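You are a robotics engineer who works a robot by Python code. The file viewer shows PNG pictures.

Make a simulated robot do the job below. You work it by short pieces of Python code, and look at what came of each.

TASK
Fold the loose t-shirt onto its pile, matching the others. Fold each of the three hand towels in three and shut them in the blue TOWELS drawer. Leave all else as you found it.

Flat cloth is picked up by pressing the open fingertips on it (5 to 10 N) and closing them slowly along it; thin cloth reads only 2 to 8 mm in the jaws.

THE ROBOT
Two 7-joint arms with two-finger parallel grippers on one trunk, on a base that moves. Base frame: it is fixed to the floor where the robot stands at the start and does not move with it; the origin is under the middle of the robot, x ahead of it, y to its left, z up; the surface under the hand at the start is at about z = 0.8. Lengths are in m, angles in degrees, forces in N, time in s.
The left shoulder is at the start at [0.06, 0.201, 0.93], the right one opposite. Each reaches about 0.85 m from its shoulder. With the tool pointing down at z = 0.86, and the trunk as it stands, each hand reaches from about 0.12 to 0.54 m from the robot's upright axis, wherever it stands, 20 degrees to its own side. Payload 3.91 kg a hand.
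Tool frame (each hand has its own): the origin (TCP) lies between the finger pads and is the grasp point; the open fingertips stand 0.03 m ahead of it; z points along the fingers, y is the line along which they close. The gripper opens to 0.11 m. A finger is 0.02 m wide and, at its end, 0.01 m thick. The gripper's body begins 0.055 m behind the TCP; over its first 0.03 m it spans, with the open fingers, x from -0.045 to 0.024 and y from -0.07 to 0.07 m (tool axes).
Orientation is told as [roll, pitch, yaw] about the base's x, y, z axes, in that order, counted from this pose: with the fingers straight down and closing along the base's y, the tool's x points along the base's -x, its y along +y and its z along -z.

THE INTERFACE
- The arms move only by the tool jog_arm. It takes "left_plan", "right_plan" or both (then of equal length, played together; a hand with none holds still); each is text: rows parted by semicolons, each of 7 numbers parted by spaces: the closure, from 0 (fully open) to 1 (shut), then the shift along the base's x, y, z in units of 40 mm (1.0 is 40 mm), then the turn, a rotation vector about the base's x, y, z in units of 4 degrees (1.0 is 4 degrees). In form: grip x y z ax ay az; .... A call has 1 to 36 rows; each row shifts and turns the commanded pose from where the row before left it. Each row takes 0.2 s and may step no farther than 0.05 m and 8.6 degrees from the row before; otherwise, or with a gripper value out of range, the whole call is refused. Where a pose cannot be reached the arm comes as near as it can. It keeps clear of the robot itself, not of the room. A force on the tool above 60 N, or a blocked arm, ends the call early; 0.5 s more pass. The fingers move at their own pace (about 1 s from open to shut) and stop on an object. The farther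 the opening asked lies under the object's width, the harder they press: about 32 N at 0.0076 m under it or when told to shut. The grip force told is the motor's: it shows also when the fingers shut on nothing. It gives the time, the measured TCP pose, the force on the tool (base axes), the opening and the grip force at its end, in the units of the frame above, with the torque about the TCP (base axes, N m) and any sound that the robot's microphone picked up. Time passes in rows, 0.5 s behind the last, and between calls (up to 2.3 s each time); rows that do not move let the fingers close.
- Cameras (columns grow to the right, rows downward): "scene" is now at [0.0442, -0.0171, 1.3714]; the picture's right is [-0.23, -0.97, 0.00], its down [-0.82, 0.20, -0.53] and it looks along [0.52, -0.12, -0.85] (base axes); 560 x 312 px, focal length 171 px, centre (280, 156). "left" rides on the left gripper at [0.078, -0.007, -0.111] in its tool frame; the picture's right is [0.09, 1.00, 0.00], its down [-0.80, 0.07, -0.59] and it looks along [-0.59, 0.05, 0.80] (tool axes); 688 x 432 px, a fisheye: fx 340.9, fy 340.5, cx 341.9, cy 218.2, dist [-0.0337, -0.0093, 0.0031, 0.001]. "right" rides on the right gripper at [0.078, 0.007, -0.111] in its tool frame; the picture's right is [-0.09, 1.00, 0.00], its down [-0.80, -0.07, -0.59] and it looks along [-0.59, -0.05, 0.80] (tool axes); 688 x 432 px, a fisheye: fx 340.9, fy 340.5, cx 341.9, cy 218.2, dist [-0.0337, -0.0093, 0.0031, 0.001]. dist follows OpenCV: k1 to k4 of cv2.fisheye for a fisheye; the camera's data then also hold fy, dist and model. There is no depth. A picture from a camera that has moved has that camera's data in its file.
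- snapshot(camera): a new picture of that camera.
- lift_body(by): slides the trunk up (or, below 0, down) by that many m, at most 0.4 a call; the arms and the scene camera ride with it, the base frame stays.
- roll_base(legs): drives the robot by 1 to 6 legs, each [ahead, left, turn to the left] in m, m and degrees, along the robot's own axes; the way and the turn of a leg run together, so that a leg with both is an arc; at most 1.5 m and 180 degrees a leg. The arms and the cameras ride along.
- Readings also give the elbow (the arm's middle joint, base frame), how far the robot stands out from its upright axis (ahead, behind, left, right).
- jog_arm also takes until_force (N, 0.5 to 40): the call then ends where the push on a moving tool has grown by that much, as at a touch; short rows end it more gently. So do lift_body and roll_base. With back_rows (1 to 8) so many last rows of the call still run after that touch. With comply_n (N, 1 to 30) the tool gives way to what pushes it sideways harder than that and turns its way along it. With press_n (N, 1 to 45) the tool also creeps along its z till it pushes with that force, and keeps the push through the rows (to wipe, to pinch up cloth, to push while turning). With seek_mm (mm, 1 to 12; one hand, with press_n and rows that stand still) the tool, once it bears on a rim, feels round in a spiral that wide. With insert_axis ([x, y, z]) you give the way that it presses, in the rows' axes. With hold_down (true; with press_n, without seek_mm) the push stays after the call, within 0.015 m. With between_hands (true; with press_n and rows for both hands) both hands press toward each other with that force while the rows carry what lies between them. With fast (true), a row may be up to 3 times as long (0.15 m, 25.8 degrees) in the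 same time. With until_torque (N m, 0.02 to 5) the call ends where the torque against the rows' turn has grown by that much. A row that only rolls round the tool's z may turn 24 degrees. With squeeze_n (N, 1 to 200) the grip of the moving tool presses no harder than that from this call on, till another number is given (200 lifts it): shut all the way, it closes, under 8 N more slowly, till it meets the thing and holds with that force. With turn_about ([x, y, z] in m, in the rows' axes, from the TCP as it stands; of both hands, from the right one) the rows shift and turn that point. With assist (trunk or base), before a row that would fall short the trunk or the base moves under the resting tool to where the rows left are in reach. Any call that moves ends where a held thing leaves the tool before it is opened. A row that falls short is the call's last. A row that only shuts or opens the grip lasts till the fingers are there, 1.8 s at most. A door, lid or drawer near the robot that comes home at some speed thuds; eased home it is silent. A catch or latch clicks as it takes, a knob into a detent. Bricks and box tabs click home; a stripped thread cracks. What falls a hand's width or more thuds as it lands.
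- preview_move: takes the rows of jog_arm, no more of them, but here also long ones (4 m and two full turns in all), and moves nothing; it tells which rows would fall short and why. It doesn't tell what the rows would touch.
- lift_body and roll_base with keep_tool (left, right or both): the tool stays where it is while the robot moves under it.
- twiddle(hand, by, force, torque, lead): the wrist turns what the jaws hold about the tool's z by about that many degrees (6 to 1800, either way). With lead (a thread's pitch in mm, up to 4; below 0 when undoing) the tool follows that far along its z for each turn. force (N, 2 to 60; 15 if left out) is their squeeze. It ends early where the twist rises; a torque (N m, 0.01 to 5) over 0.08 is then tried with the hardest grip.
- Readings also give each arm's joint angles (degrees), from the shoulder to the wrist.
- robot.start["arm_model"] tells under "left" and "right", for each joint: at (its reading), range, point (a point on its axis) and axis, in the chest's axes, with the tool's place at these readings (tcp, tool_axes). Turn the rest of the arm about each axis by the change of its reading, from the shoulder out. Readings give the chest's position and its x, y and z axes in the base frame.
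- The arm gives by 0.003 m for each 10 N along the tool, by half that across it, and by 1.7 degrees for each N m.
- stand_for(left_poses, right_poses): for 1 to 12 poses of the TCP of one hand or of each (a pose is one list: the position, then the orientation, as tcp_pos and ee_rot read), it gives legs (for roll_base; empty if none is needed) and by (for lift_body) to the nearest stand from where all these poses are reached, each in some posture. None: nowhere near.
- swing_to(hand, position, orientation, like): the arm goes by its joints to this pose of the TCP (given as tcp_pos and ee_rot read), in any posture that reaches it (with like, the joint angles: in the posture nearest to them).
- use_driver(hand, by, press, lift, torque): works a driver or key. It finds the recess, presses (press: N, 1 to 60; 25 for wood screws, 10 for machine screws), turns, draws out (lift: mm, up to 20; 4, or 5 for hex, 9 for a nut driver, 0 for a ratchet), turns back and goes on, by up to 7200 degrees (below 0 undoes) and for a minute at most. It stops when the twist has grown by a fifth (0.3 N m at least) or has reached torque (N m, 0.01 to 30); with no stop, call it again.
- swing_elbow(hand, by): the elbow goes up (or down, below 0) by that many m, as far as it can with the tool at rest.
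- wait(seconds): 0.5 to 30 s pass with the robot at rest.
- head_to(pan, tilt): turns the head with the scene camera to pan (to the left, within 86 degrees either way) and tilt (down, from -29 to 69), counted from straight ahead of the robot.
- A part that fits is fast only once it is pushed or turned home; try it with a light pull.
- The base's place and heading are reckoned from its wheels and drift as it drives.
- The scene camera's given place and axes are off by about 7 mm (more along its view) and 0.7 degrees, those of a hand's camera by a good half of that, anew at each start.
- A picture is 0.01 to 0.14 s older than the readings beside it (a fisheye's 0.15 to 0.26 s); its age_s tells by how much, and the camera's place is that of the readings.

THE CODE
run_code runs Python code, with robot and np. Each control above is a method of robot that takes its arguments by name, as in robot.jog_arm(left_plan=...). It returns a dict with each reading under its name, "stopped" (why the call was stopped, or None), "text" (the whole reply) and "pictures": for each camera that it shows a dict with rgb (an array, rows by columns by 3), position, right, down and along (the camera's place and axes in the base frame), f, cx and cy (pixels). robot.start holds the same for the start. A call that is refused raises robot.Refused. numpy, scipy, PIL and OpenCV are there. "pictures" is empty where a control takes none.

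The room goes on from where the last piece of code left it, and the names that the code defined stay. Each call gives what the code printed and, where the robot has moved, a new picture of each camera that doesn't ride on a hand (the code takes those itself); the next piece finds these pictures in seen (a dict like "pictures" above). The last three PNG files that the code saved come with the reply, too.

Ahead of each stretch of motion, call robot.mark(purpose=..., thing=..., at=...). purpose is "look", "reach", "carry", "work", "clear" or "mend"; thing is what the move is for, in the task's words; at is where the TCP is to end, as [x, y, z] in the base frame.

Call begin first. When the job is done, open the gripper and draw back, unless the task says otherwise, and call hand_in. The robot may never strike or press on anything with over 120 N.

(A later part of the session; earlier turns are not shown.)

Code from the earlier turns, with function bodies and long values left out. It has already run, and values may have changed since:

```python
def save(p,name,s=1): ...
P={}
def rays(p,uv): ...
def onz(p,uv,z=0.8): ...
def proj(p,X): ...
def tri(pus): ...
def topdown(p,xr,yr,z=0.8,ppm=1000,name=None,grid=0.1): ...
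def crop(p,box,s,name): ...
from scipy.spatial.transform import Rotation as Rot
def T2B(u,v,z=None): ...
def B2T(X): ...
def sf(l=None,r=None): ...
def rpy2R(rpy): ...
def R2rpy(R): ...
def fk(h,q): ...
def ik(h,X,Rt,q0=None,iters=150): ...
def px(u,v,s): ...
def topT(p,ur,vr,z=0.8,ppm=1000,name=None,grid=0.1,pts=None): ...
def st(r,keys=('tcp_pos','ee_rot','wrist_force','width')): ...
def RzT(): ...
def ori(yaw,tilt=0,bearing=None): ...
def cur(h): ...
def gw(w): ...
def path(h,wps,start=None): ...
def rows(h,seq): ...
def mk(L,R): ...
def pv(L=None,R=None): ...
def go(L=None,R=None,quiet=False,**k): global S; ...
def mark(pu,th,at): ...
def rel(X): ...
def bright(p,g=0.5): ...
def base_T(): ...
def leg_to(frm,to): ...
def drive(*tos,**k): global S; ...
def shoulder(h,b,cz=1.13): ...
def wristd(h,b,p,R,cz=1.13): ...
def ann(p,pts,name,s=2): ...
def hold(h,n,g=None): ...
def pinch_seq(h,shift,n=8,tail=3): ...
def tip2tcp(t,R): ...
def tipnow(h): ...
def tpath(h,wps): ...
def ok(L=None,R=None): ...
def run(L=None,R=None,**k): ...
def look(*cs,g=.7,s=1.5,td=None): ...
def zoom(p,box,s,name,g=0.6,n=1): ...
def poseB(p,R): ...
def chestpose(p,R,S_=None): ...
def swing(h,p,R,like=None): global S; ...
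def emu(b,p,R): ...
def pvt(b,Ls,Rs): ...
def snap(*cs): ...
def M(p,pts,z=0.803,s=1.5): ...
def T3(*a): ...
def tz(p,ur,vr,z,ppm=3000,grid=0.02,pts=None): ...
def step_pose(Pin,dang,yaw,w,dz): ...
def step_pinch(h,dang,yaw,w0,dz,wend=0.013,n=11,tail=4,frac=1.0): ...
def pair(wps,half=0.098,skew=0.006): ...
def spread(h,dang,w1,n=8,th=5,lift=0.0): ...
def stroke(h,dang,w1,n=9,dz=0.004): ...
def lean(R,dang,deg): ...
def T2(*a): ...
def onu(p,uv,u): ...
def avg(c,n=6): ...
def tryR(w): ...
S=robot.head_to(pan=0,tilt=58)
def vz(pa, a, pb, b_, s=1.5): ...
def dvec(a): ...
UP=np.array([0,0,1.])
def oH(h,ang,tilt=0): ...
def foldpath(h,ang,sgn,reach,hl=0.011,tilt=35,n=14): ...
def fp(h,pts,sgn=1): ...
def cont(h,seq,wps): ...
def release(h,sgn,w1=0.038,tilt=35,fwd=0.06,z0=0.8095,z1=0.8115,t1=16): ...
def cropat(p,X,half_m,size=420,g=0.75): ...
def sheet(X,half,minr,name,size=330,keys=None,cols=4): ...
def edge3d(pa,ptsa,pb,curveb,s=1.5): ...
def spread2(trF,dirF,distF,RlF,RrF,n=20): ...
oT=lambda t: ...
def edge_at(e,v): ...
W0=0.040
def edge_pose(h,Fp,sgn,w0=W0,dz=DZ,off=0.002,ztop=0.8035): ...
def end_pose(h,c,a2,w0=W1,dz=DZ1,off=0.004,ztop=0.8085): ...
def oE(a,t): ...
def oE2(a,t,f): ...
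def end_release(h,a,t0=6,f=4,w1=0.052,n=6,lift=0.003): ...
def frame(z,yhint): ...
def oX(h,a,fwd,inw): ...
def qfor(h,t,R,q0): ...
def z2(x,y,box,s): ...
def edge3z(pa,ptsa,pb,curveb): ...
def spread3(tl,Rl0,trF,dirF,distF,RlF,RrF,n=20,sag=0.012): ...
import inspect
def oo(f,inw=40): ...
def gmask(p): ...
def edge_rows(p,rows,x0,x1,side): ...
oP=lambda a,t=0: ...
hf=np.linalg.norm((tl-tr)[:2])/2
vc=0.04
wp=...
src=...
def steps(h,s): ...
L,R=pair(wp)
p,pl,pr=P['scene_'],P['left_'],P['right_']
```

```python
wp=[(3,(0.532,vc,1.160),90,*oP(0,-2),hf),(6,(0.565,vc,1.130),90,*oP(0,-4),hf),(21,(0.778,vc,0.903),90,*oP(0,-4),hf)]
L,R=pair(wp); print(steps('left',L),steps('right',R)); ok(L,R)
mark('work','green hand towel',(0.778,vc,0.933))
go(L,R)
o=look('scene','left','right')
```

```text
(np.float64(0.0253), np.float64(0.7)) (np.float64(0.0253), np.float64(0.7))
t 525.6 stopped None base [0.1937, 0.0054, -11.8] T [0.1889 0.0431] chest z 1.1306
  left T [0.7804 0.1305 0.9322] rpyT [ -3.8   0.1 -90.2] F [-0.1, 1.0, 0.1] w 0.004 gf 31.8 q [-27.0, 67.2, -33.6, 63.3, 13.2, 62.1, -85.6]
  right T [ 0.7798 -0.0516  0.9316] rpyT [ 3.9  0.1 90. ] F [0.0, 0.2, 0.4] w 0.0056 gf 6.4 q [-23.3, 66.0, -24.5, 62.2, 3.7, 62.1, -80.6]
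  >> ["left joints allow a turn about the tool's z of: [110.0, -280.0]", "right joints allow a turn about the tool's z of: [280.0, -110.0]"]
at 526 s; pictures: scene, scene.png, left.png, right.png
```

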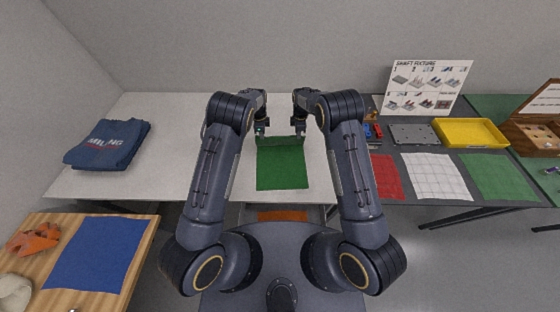

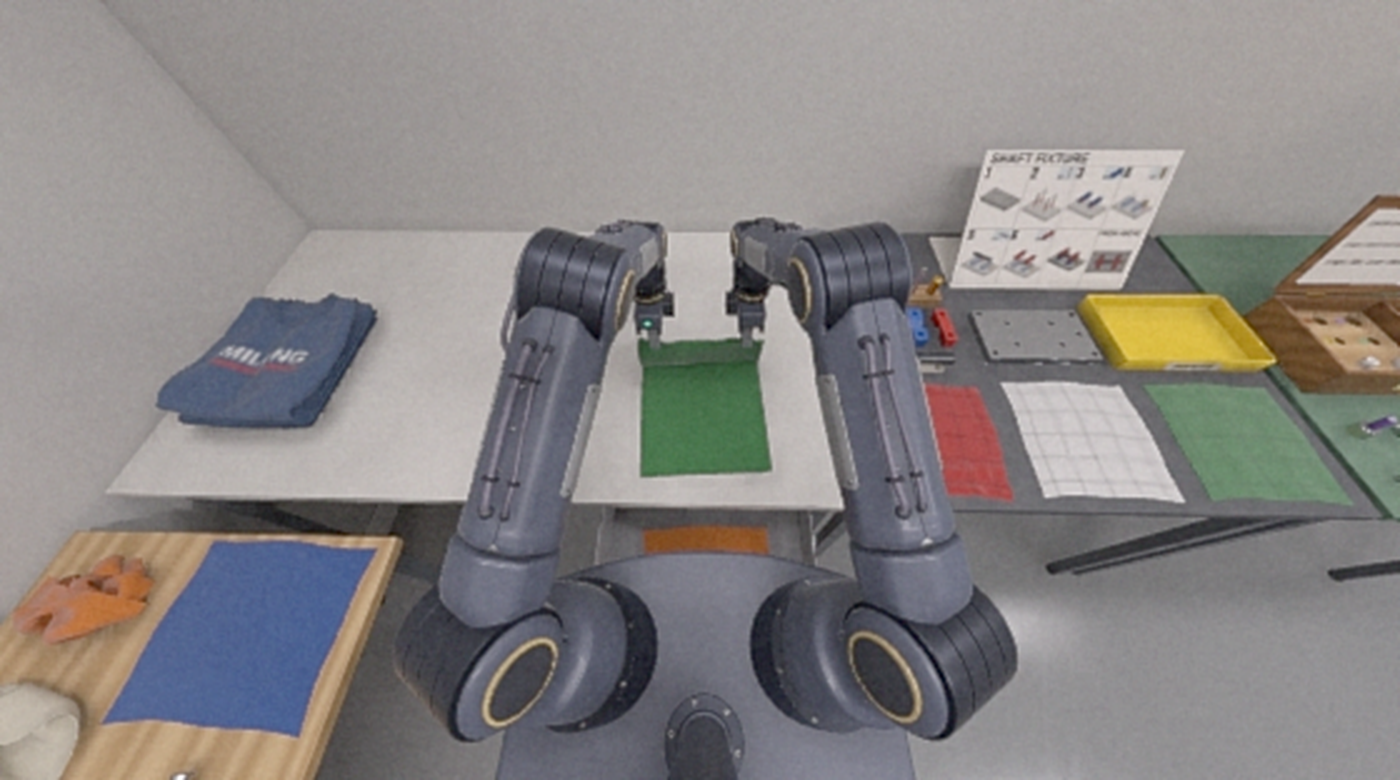

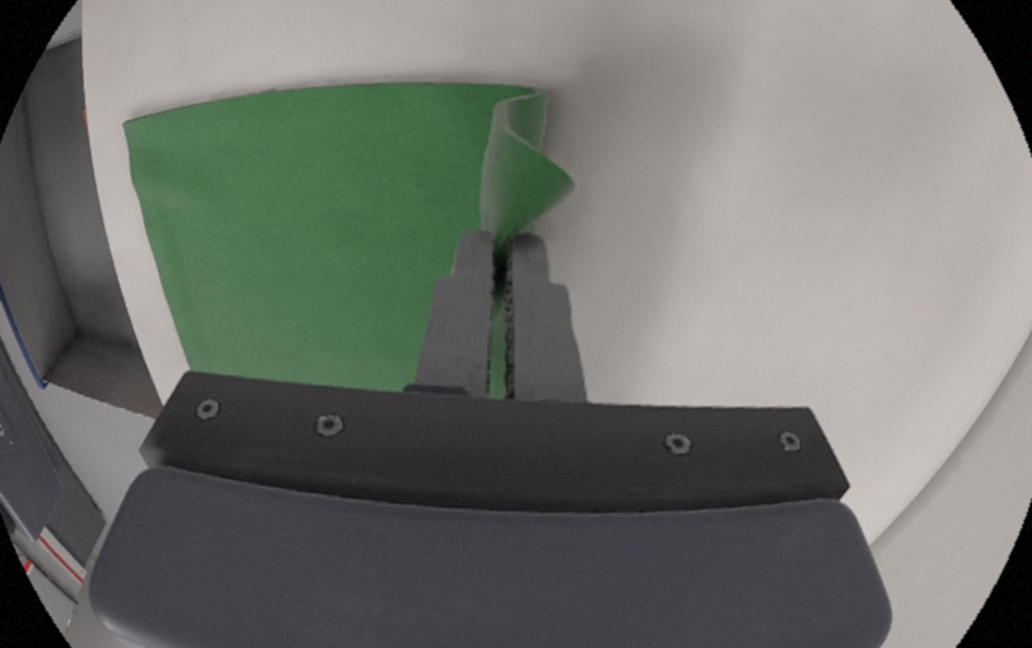

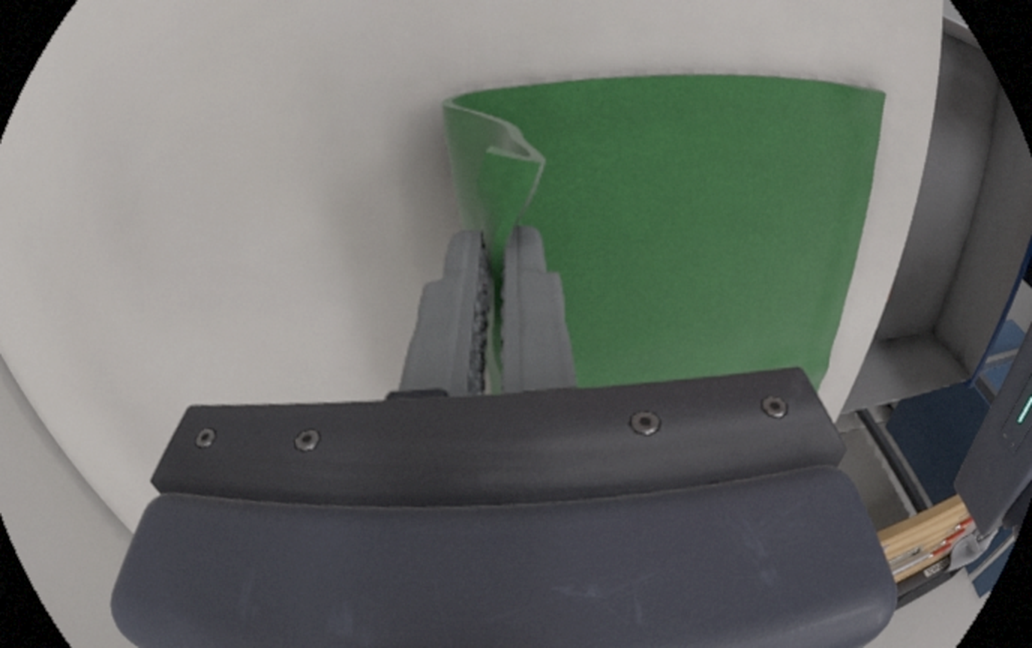

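```python
pl,pr=snap('left','right')
print('left',M(pl,[(124,124),(260,93),(400,84),(500,85),(545,92),(150,250),(190,368)]))
print('right',M(pr,[(885,94),(750,76),(620,77),(500,88),(446,100),(858,250),(820,388)]))
print(M(P['scene_'],[(641,475),(771,470)],0.803,2.5))
print(tipnow('left'),tipnow('right'))
```

```text
left [[ 0.5283  0.1576  0.803 ]
 [ 0.6402  0.1662  0.803 ]
 [ 0.7189  0.1687  0.803 ]
 [ 0.7668  0.1706  0.803 ]
 [ 0.7879  0.1693  0.803 ]
 [ 0.5298  0.0652  0.803 ]
 [ 0.5327 -0.0414  0.803 ]]
right [[ 0.5379 -0.0933  0.803 ]
 [ 0.6407 -0.0932  0.803 ]
 [ 0.7121 -0.0908  0.803 ]
 [ 0.7695 -0.089   0.803 ]
 [ 0.7952 -0.0863  0.803 ]
 [ 0.5386  0.0167  0.803 ]
 [ 0.5331  0.1441  0.803 ]]
[[ 0.5264  0.1512  0.803 ]
 [ 0.5338 -0.0952  0.803 ]]
[0.7785 0.1305 0.9023] [ 0.7778 -0.0516  0.9017]
at 526 s; pictures: none, as the robot has not moved
```

```python
ang=2.0; d=dvec(ang); nn=dvec(ang+90)
NL=np.array([0.5283,0.1585,0.8]); NR=np.array([0.5379,-0.0940,0.8])
E={'left':NL-nn*0.0375+d*0.376,'right':NR+nn*0.0345+d*0.376}
print(E, [(E[h]-tipnow(h))@d for h in E], [(E[h]-tipnow(h))@nn for h in E])
pts=[(3,.16,.074,8),(9,.21,.013,15)]
L=fp('left',pts,-1); R=fp('right',pts,-1); print(steps('left',L),steps('right',R)); ok(L,R)
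mark('work','green hand towel',(0.70,0.04,0.845))
go(L,R)
o=look('scene','left','right')
```

```text
{'left': array([0.9054, 0.1341, 0.8   ]), 'right': array([ 0.9125, -0.0464,  0.8   ])} [np.float64(0.12697313086120238), np.float64(0.13476541910300388)] [np.float64(-0.0008080389102656661), np.float64(0.0004997126284465836)]
(np.float64(0.0162), np.float64(4.0)) (np.float64(0.0142), np.float64(4.0))
t 528.9 stopped None base [0.1936, 0.0054, -11.8] T [0.1888 0.0431] chest z 1.1301
  left T [0.6879 0.1274 0.8437] rpyT [ 14.5  -0.2 -88. ] F [-0.3, 0.7, 0.7] w 0.0041 gf 31.8 q [-34.1, 64.6, -30.3, 101.5, 16.1, 10.7, -84.0]
  right T [ 0.6958 -0.0537  0.8441] rpyT [-15.1  -0.3  92. ] F [0.4, 0.3, 0.6] w 0.0056 gf 6.0 q [-30.1, 63.3, -26.3, 100.0, 4.0, 10.3, -79.7]
  >> ["left joints allow a turn about the tool's z of: [160.0, -140.0]", "right joints allow a turn about the tool's z of: [140.0, -150.0]"]
at 529 s; pictures: scene, scene.png, left.png, right.png
```

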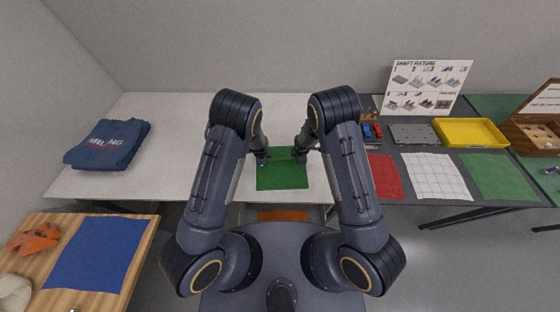

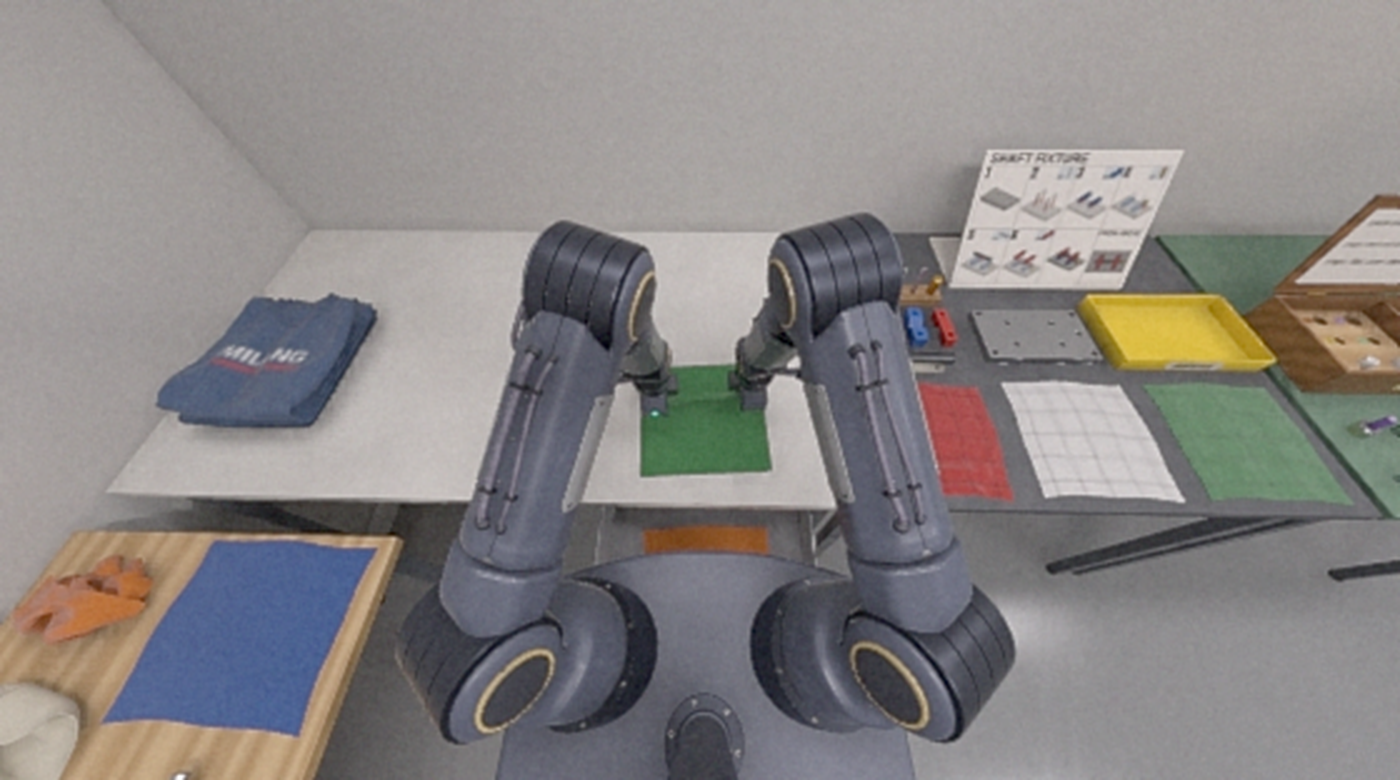

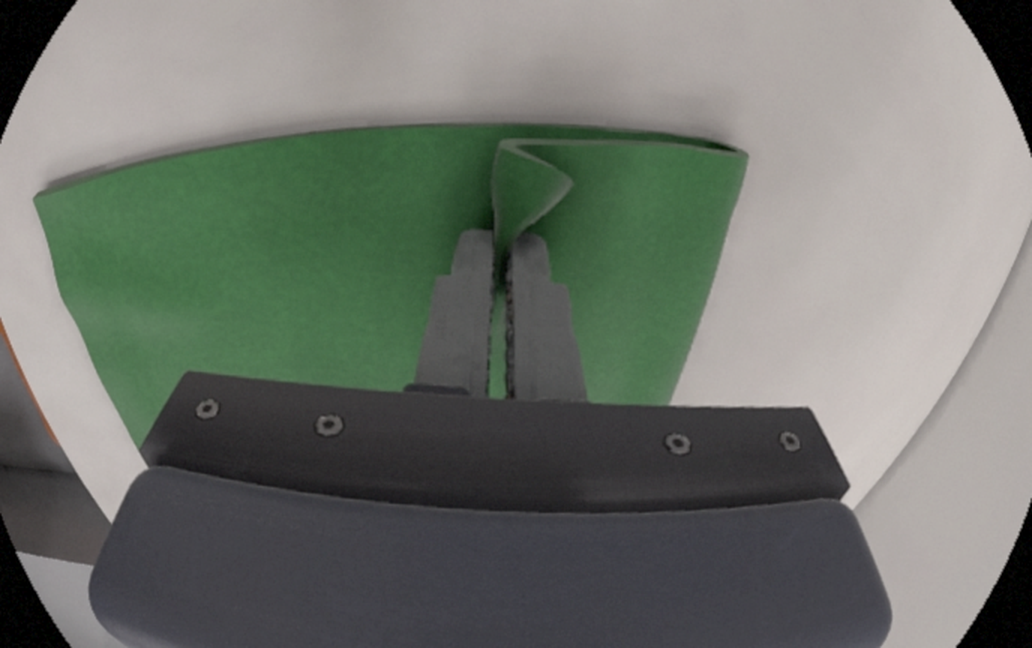

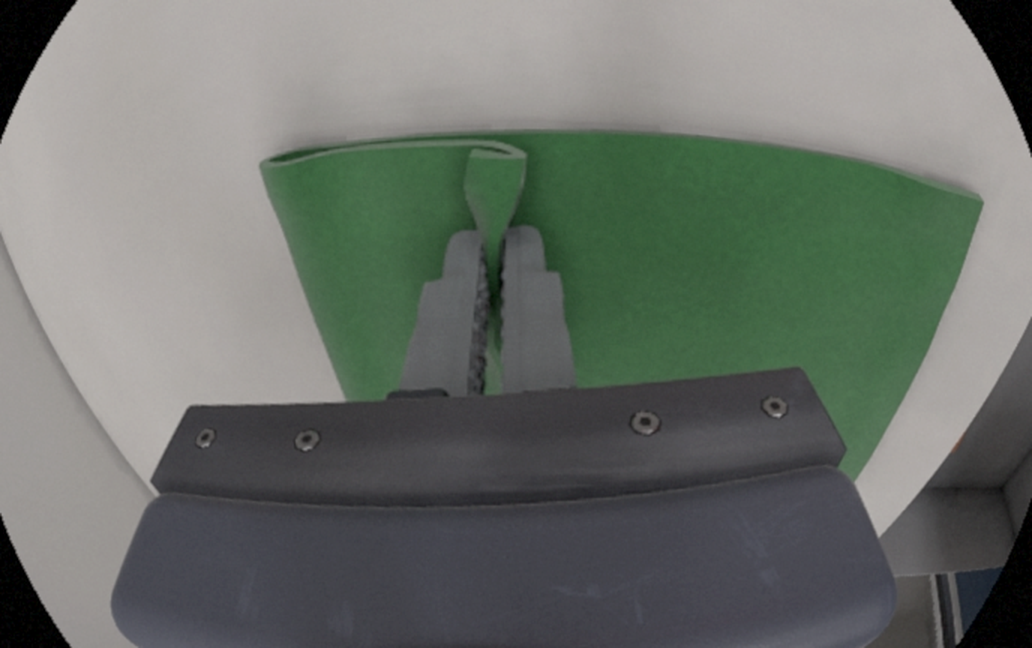

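```python
pl,pr=snap('left','right')
print('left',M(pl,[(747,155),(710,280),(672,400)],0.805),M(pl,[(36,197),(62,295),(140,440)]))
print('right',M(pr,[(262,163),(305,290),(345,398)],0.805),M(pr,[(982,202),(935,335),(862,475)]))
Fl=NL-nn*0.039; Fr=NR+nn*0.039
el=edge_pose('left',Fl,1); er=edge_pose('right',Fr,1)
L=release('left',-1,w1=0.04,tilt=15,fwd=0.06,z0=0.812,z1=0.813,t1=6); R=release('right',-1,w1=0.04,tilt=15,fwd=0.06,z0=0.812,z1=0.813,t1=6)
L=cont('left',L,[(3,L[-1][0]+0.03*L[-1][1][:,2]+[-0.025,0,0.018],None,None),(8,el[0]+UP*0.04,el[1],gw(W0))])
R=cont('right',R,[(3,R[-1][0]+0.03*R[-1][1][:,2]+[-0.025,0,0.018],None,None),(8,er[0]+UP*0.04,er[1],gw(W0))])
pv(L,R)
for h,e_ in (('left',el),('right',er)): print(qfor(h,e_[0],e_[1],S[h+'_joint angles']))
for k in (4,10,13): print([qfor(h,s[k][0]+0.03*s[k][1][:,2],s[k][1],S[h+'_joint angles'])[0] for h,s in (('left',L),('right',R))])
```

```text
left [[0.7891 0.1694 0.805 ]
 [0.7907 0.1131 0.805 ]
 [0.7965 0.0424 0.805 ]] [[0.5311 0.1592 0.803 ]
 [0.5303 0.119  0.803 ]
 [0.5389 0.0398 0.803 ]]
right [[ 0.8013 -0.0843  0.805 ]
 [ 0.7972 -0.0248  0.805 ]
 [ 0.7957  0.0404  0.805 ]] [[ 0.5392 -0.0921  0.803 ]
 [ 0.5388 -0.0362  0.803 ]
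 [ 0.5365  0.0483  0.803 ]]
PREVIEW every row is in reach
(array([-38.2,  61.6, -25. , 120.3,  18.7,   6.6, -82. ]), np.float64(0.0))
(array([-34.3,  60.3, -23.7, 119.5,   5.9,   6.8, -77.7]), np.float64(0.0))
[array([-33.7,  65.3, -31.1,  97.9,  15.9,  13.3, -83.9]), array([-29.5,  64.1, -26.5,  95.9,   3.8,  13.8, -79.9])]
[array([-34.5,  63.3, -29.7, 103. ,  16. ,  19. , -83.8]), array([-29.8,  61.9, -25.1, 101.2,   4. ,  19.4, -80. ])]
[array([-37.7,  59.5, -30.6, 108.9,  16.2,  17.7, -83.3]), array([-32.9,  58. , -26.1, 107.3,   4.2,  18. , -79.4])]
at 529 s; pictures: scene
```

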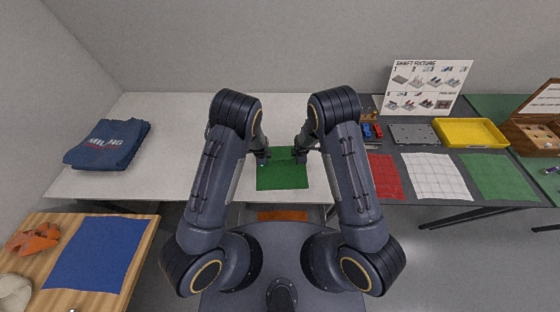

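```python
print(steps('left',L),steps('right',R))
mark('clear','green hand towel',(0.55,0.04,0.87))
go(L,R)
o=look('scene','left','right',td=((0.42,0.92),(-0.3,0.35)))
```

```text
(np.float64(0.0199), np.float64(1.5)) (np.float64(0.02), np.float64(1.5))
t 533.2 stopped None base [0.1937, 0.0054, -11.8] T [0.1889 0.0431] chest z 1.1307
  left T [0.546  0.1197 0.8728] rpyT [  3.5   0.3 -88. ] F [-0.4, 0.8, -0.4] w 0.0403 gf 0.1 q [-44.4, 55.3, -29.7, 122.5, 18.7, 12.4, -81.3]
  right T [ 0.5523 -0.0545  0.8731] rpyT [-3.3  0.2 92. ] F [0.1, 0.5, 0.2] w 0.0401 gf 0.0 q [-39.2, 53.4, -26.8, 121.8, 6.1, 12.4, -77.5]
  >> ["left joints allow a turn about the tool's z of: [170.0, -130.0]", "right joints allow a turn about the tool's z of: [110.0, -160.0]"]
at 533 s; pictures: scene, scene.png, left.png, right.png
```

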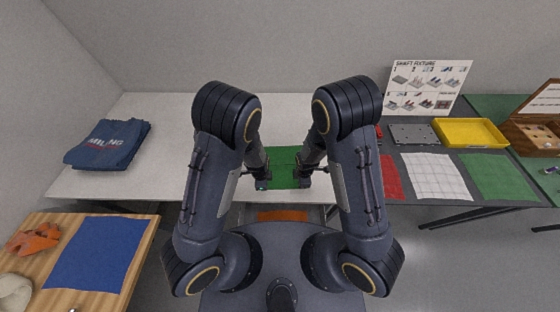

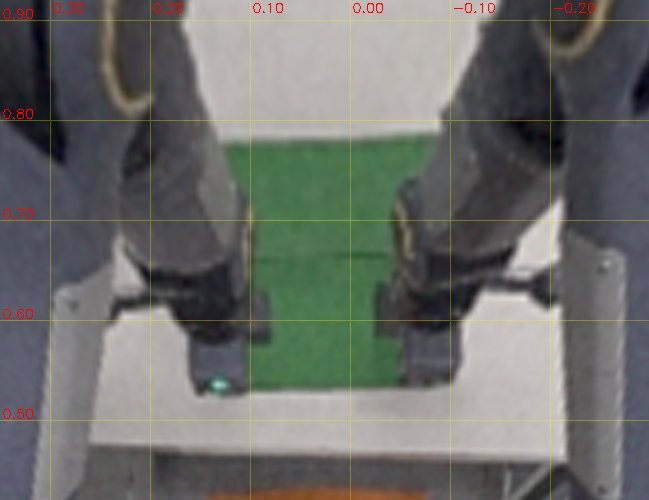

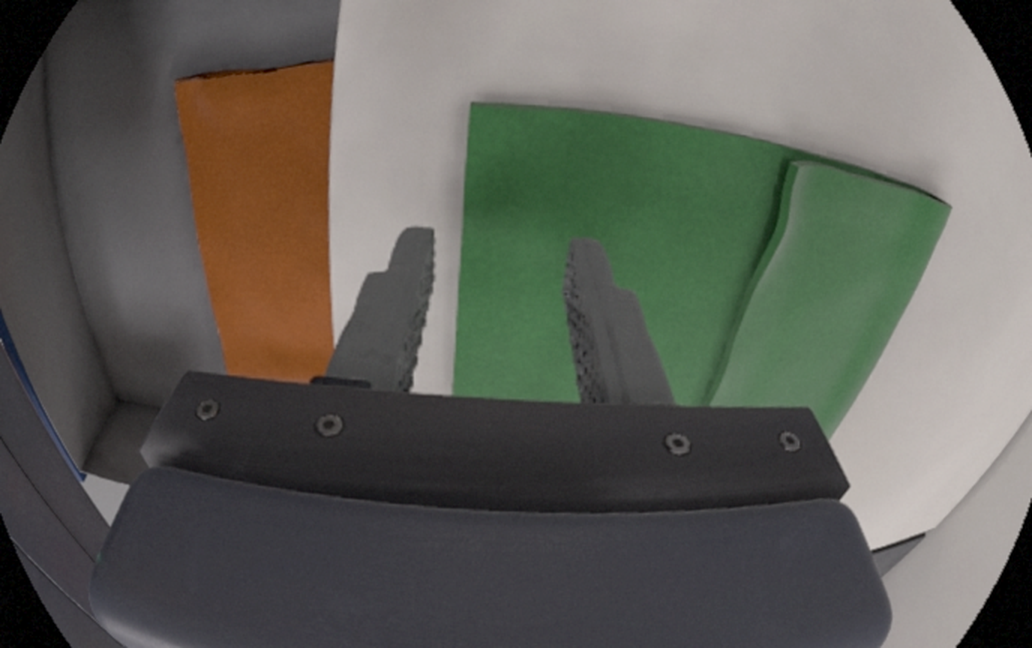

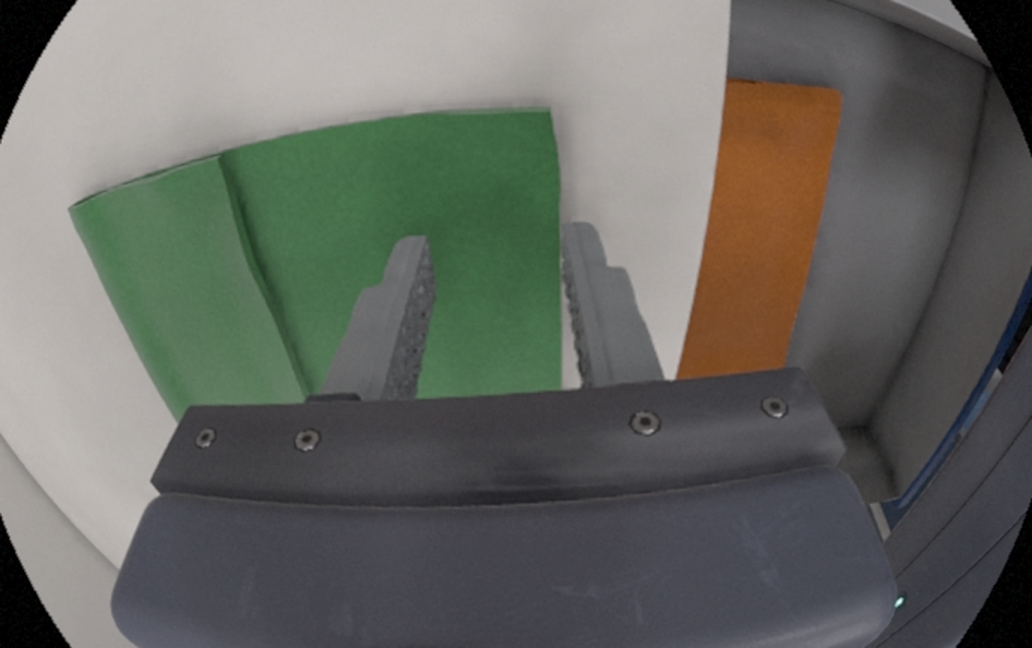

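```python
pl,pr=snap('left','right')
save(bright(pl,.7),'left.png',1.5); save(bright(pr,.7),'right.png',1.5)
print(edge_rows(pl,range(74,262,20),295,370,-1))
print(edge_rows(pr,range(80,256,20),300,378,1))
print('corner',M(pl,[(470,102)]),M(pr,[(550,110)]))
print('hem',M(pl,[(793,162),(775,245),(715,395)],0.808),M(pr,[(217,158),(250,265),(302,395)],0.807))
print('fold',M(pl,[(950,207),(900,315),(835,435)],0.806),M(pr,[(70,208),(120,315),(178,418)],0.806))
```

```text
[[0.5344 0.1587 0.803 ]
 [0.535  0.1472 0.803 ]
 [0.5349 0.1354 0.803 ]
 [0.5354 0.1231 0.803 ]
 [0.5358 0.1103 0.803 ]
 [0.5362 0.0968 0.803 ]
 [0.5365 0.0824 0.803 ]
 [0.5368 0.0668 0.803 ]
 [0.5371 0.0499 0.803 ]
 [0.5373 0.0313 0.803 ]]
[[ 0.5364 -0.0889  0.803 ]
 [ 0.5345 -0.0773  0.803 ]
 [ 0.5342 -0.0653  0.803 ]
 [ 0.5344 -0.0529  0.803 ]
 [ 0.5346 -0.0399  0.803 ]
 [ 0.5341 -0.0261  0.803 ]
 [ 0.5342 -0.0113  0.803 ]
 [ 0.5342  0.0046  0.803 ]
 [ 0.5342  0.022   0.803 ]]
corner [[0.5345 0.1622 0.803 ]] [[ 0.5368 -0.0928  0.803 ]]
hem [[0.666  0.1624 0.808 ]
 [0.6713 0.1232 0.808 ]
 [0.6739 0.033  0.808 ]] [[ 0.6744 -0.0902  0.807 ]
 [ 0.6733 -0.0372  0.807 ]
 [ 0.6715  0.0437  0.807 ]]
fold [[ 0.7915  0.1682  0.806 ]
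 [ 0.7892  0.0945  0.806 ]
 [ 0.7964 -0.0073  0.806 ]] [[ 0.7971 -0.0852  0.806 ]
 [ 0.7896 -0.0117  0.806 ]
 [ 0.7866  0.0739  0.806 ]]
at 533 s; pictures: left.png, right.png
```

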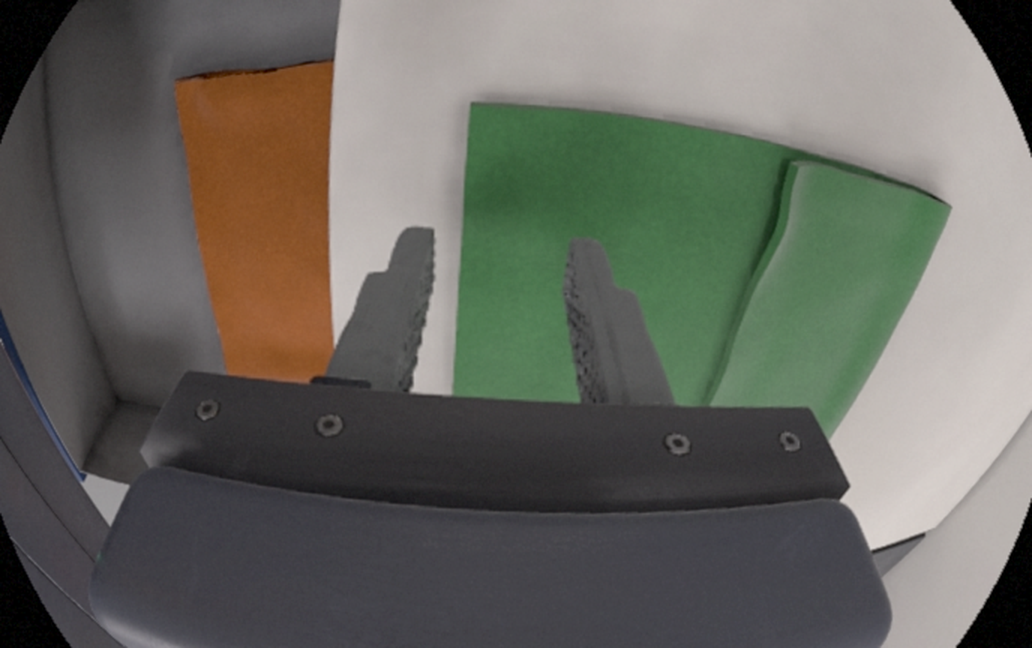

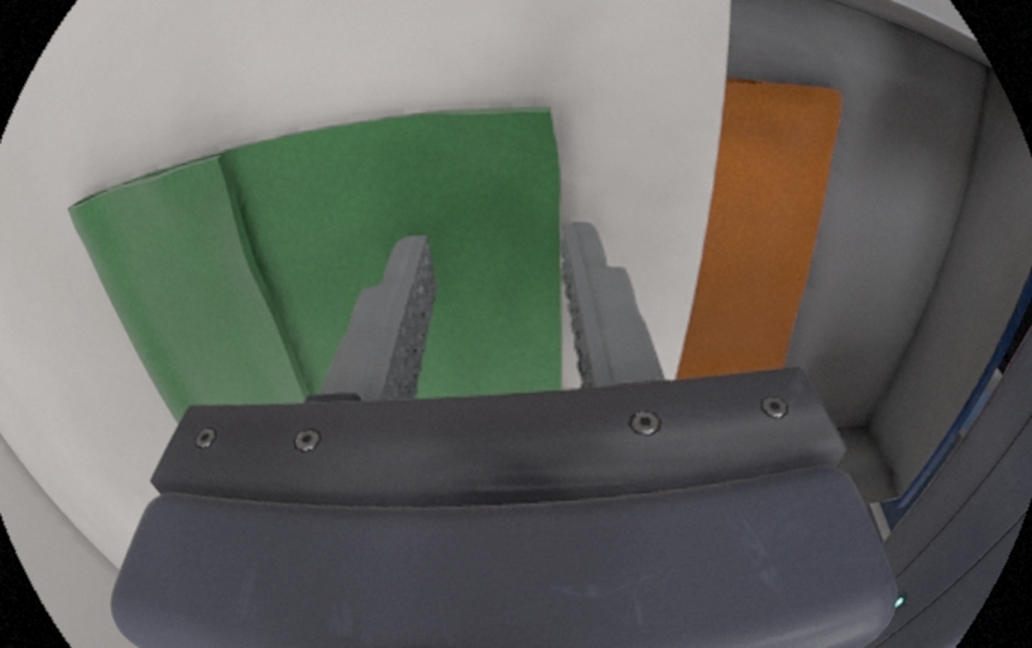

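```python
ang=1.5; d=dvec(ang); nn=dvec(ang+90)
Fl=np.array([0.5352,0.1235,0.8]); Fr=np.array([0.5344,-0.0545,0.8])
el=edge_pose('left',Fl,1,off=0.0028); er=edge_pose('right',Fr,1,off=0.0022)
L=tpath('left',[(3,el[0]+UP*0.012,el[1],gw(W0)),(5,el[0]+UP*0.003,el[1],gw(W0))])
R=tpath('right',[(3,er[0]+UP*0.012,er[1],gw(W0)),(5,er[0]+UP*0.003,er[1],gw(W0))])
mark('reach','green hand towel',tip2tcp(*el))
run(L,R)
go(hold('left',6),hold('right',6),press_n=8)
print(tipnow('left'),tipnow('right'))
o=look('left','right')
```

```text
t 534.5 stopped None base [0.1937, 0.0054, -11.8] T [0.1889 0.0431] chest z 1.1306
  left T [0.5513 0.124  0.8353] rpyT [  3.3  -0.2 -88.6] F [0.1, 0.4, 0.2] w 0.0403 gf 0.0 q [-37.5, 60.7, -25.3, 120.2, 17.9, 7.0, -82.9]
  right T [ 0.5506 -0.0537  0.8354] rpyT [-3.1  0.2 91.4] F [0.3, 0.4, 0.6] w 0.0401 gf 0.1 q [-35.4, 59.9, -24.0, 120.3, 6.3, 6.9, -77.0]
  >> ["left joints allow a turn about the tool's z of: [170.0, -140.0]", "right joints allow a turn about the tool's z of: [140.0, -170.0]"]
t 535.9 stopped None base [0.1937, 0.0054, -11.8] T [0.1889 0.0431] chest z 1.1307
  left T [0.5512 0.1241 0.8316] rpyT [  3.4  -0.1 -88.6] F [-0.1, 1.5, 8.9] w 0.0401 gf 0.2 q [-37.0, 61.4, -24.9, 119.9, 17.9, 6.5, -82.8]
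  right T [ 0.551  -0.0536  0.8315] rpyT [-3.3  0.2 91.4] F [0.1, -0.5, 9.1] w 0.0403 gf 0.6 q [-34.9, 60.6, -23.8, 119.9, 6.3, 6.3, -77.0]
  >> ["left joints allow a turn about the tool's z of: [170.0, -140.0]", "right joints allow a turn about the tool's z of: [150.0, -170.0]"]
[0.553  0.1241 0.8017] [ 0.5527 -0.0537  0.8015]
at 536 s; pictures: scene, left.png, right.png
```

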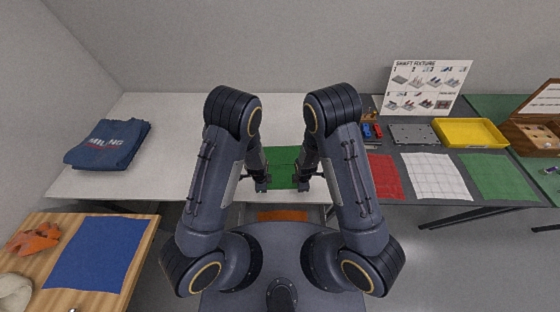

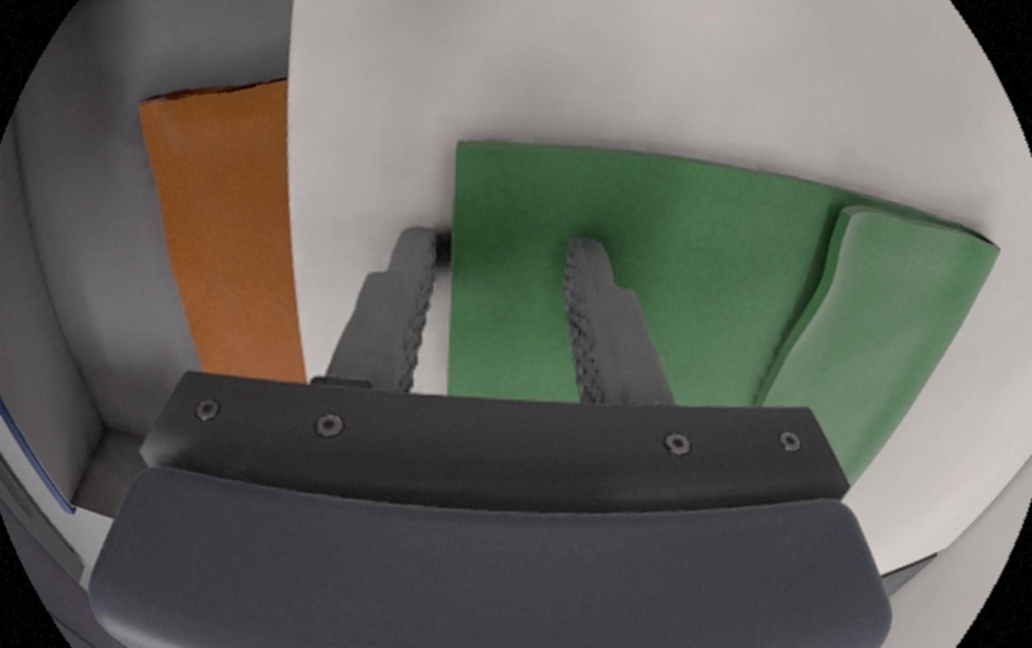

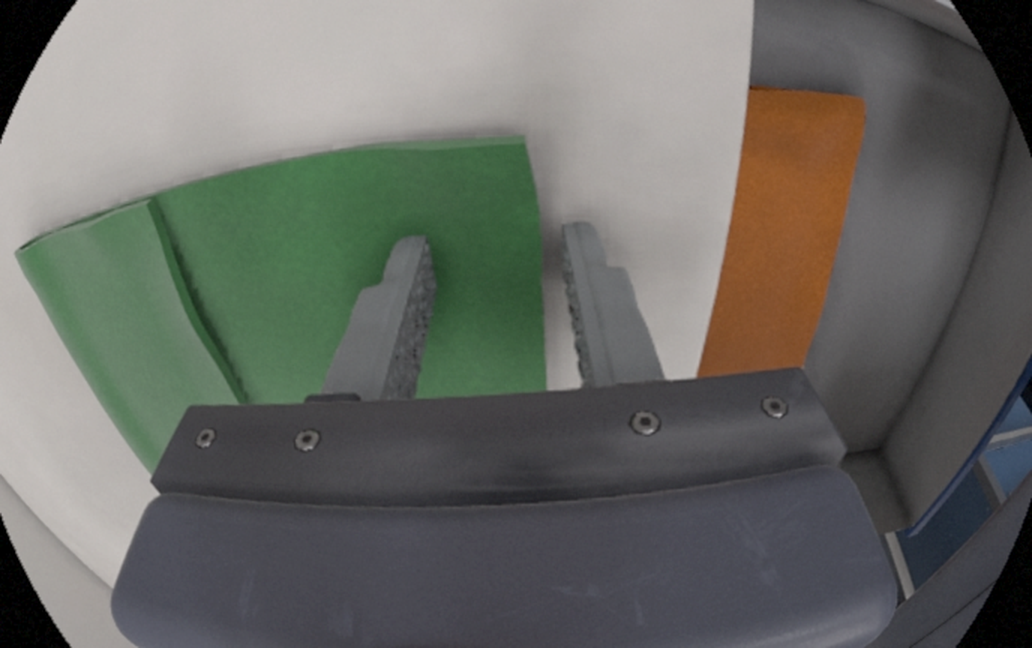

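```python
pl,pr=P['left_'],P['right_']
print(edge_rows(pl,range(100,262,40),295,370,-1)); print(edge_rows(pr,range(100,256,40),300,372,1))
print('fold',M(pl,[(998,250),(850,482)],0.806),M(pr,[(17,252),(155,475)],0.806))
mark('reach','green hand towel',cur('left')[0])
go(pinch_seq('left',d*0.014,n=9),pinch_seq('right',d*0.014,n=9),press_n=8)
print(tipnow('left'),tipnow('right'))
o=look('left','right')
```

```text
[[0.5372 0.16   0.803 ]
 [0.5375 0.1412 0.803 ]
 [0.5382 0.1205 0.803 ]
 [0.5388 0.0967 0.803 ]
 [0.5392 0.0682 0.803 ]]
[[ 0.5425 -0.0891  0.803 ]
 [ 0.5395 -0.0702  0.803 ]
 [ 0.5393 -0.0495  0.803 ]
 [ 0.5396 -0.0258  0.803 ]]
fold [[ 0.799   0.1675  0.806 ]
 [ 0.7913 -0.0069  0.806 ]] [[ 0.8063 -0.0841  0.806 ]
 [ 0.7927  0.0857  0.806 ]]
t 538.9 stopped None base [0.1936, 0.0054, -11.8] T [0.1888 0.0431] chest z 1.1307
  left T [0.5644 0.1235 0.8324] rpyT [  3.4  -0.3 -88.4] F [-2.4, 0.4, 7.5] w 0.0067 gf 14.9 q [-36.4, 61.5, -25.4, 117.5, 17.2, 8.5, -82.8]
  right T [ 0.5646 -0.0535  0.8324] rpyT [-2.9 -0.2 91.6] F [-1.7, 0.3, 7.8] w 0.0068 gf 10.0 q [-33.5, 60.4, -23.6, 117.2, 5.4, 8.9, -77.5]
  >> ["left joints allow a turn about the tool's z of: [170.0, -140.0]", "right joints allow a turn about the tool's z of: [140.0, -160.0]"]
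[0.5661 0.1234 0.8025] [ 0.5661 -0.0533  0.8024]
at 539 s; pictures: scene, left.png, right.png
```

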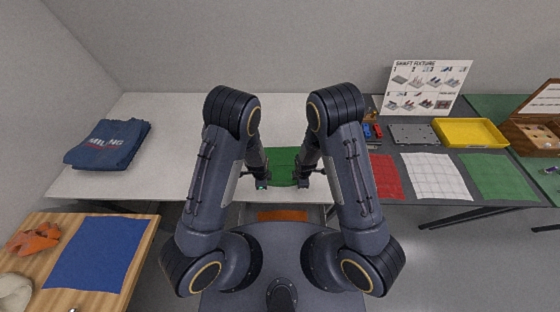

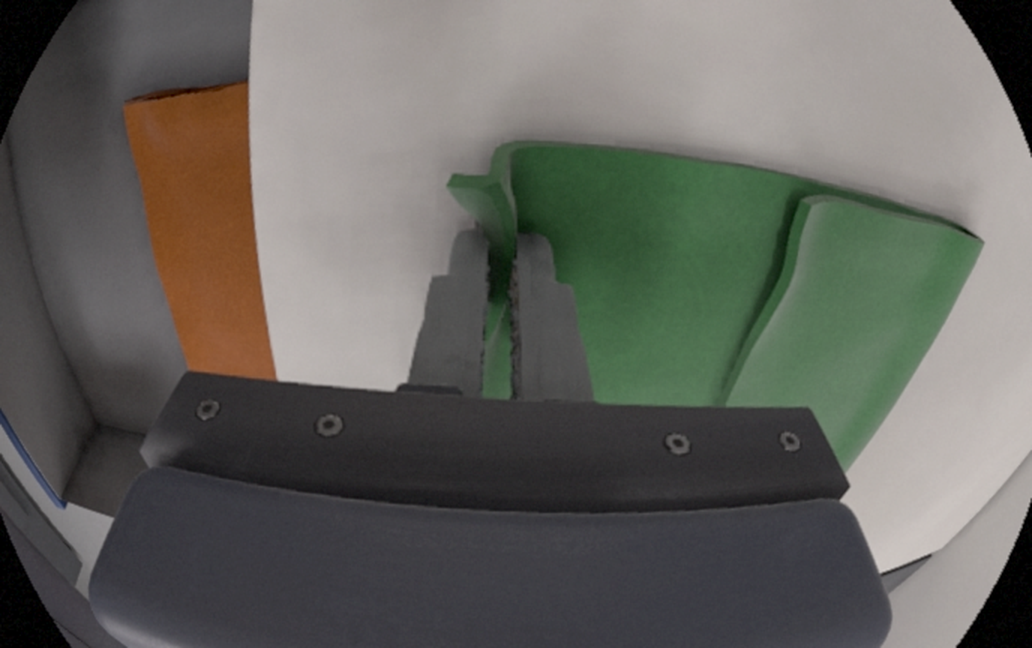

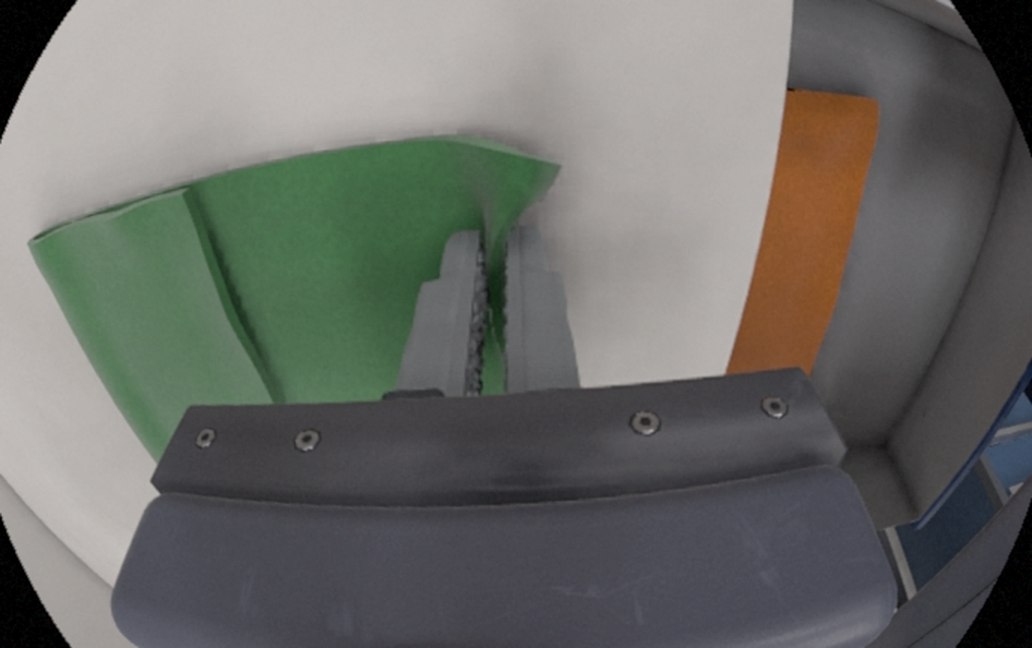

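```python
E={'left':np.array([0.538,0.1228,0.8]),'right':np.array([0.539,-0.0540,0.8])}
pts=[(1,.029,.004,-3),(2,.031,.010,-3),(4,.045,.036,0),(7,.082,.072,5),(10,.132,.096,10),(17,.220,.016,15)]
L=fp('left',pts,1); R=fp('right',pts,1); print(steps('left',L),steps('right',R)); ok(L,R)
mark('work','green hand towel',(0.765,0.04,0.846))
go(L,R)
o=look('scene','left','right')
```

```text
(np.float64(0.0252), np.float64(1.7)) (np.float64(0.0252), np.float64(1.7))
t 542.9 stopped None base [0.1936, 0.0054, -11.8] T [0.1888 0.0431] chest z 1.1299
  left T [0.7663 0.1294 0.8441] rpyT [-14.9   0.3 -89. ] F [0.1, 0.6, 0.0] w 0.004 gf 32.0 q [-18.9, 79.7, -28.4, 51.7, 11.9, 69.6, -83.1]
  right T [ 0.7667 -0.0476  0.844 ] rpyT [14.8  0.3 91.6] F [0.2, 0.3, 0.3] w 0.0041 gf 31.5 q [-17.3, 79.8, -21.9, 49.9, 4.5, 70.2, -82.2]
  >> ["left joints allow a turn about the tool's z of: [100.0, -270.0]", "right joints allow a turn about the tool's z of: [270.0, -100.0]"]
at 543 s; pictures: scene, scene.png, left.png, right.png
```

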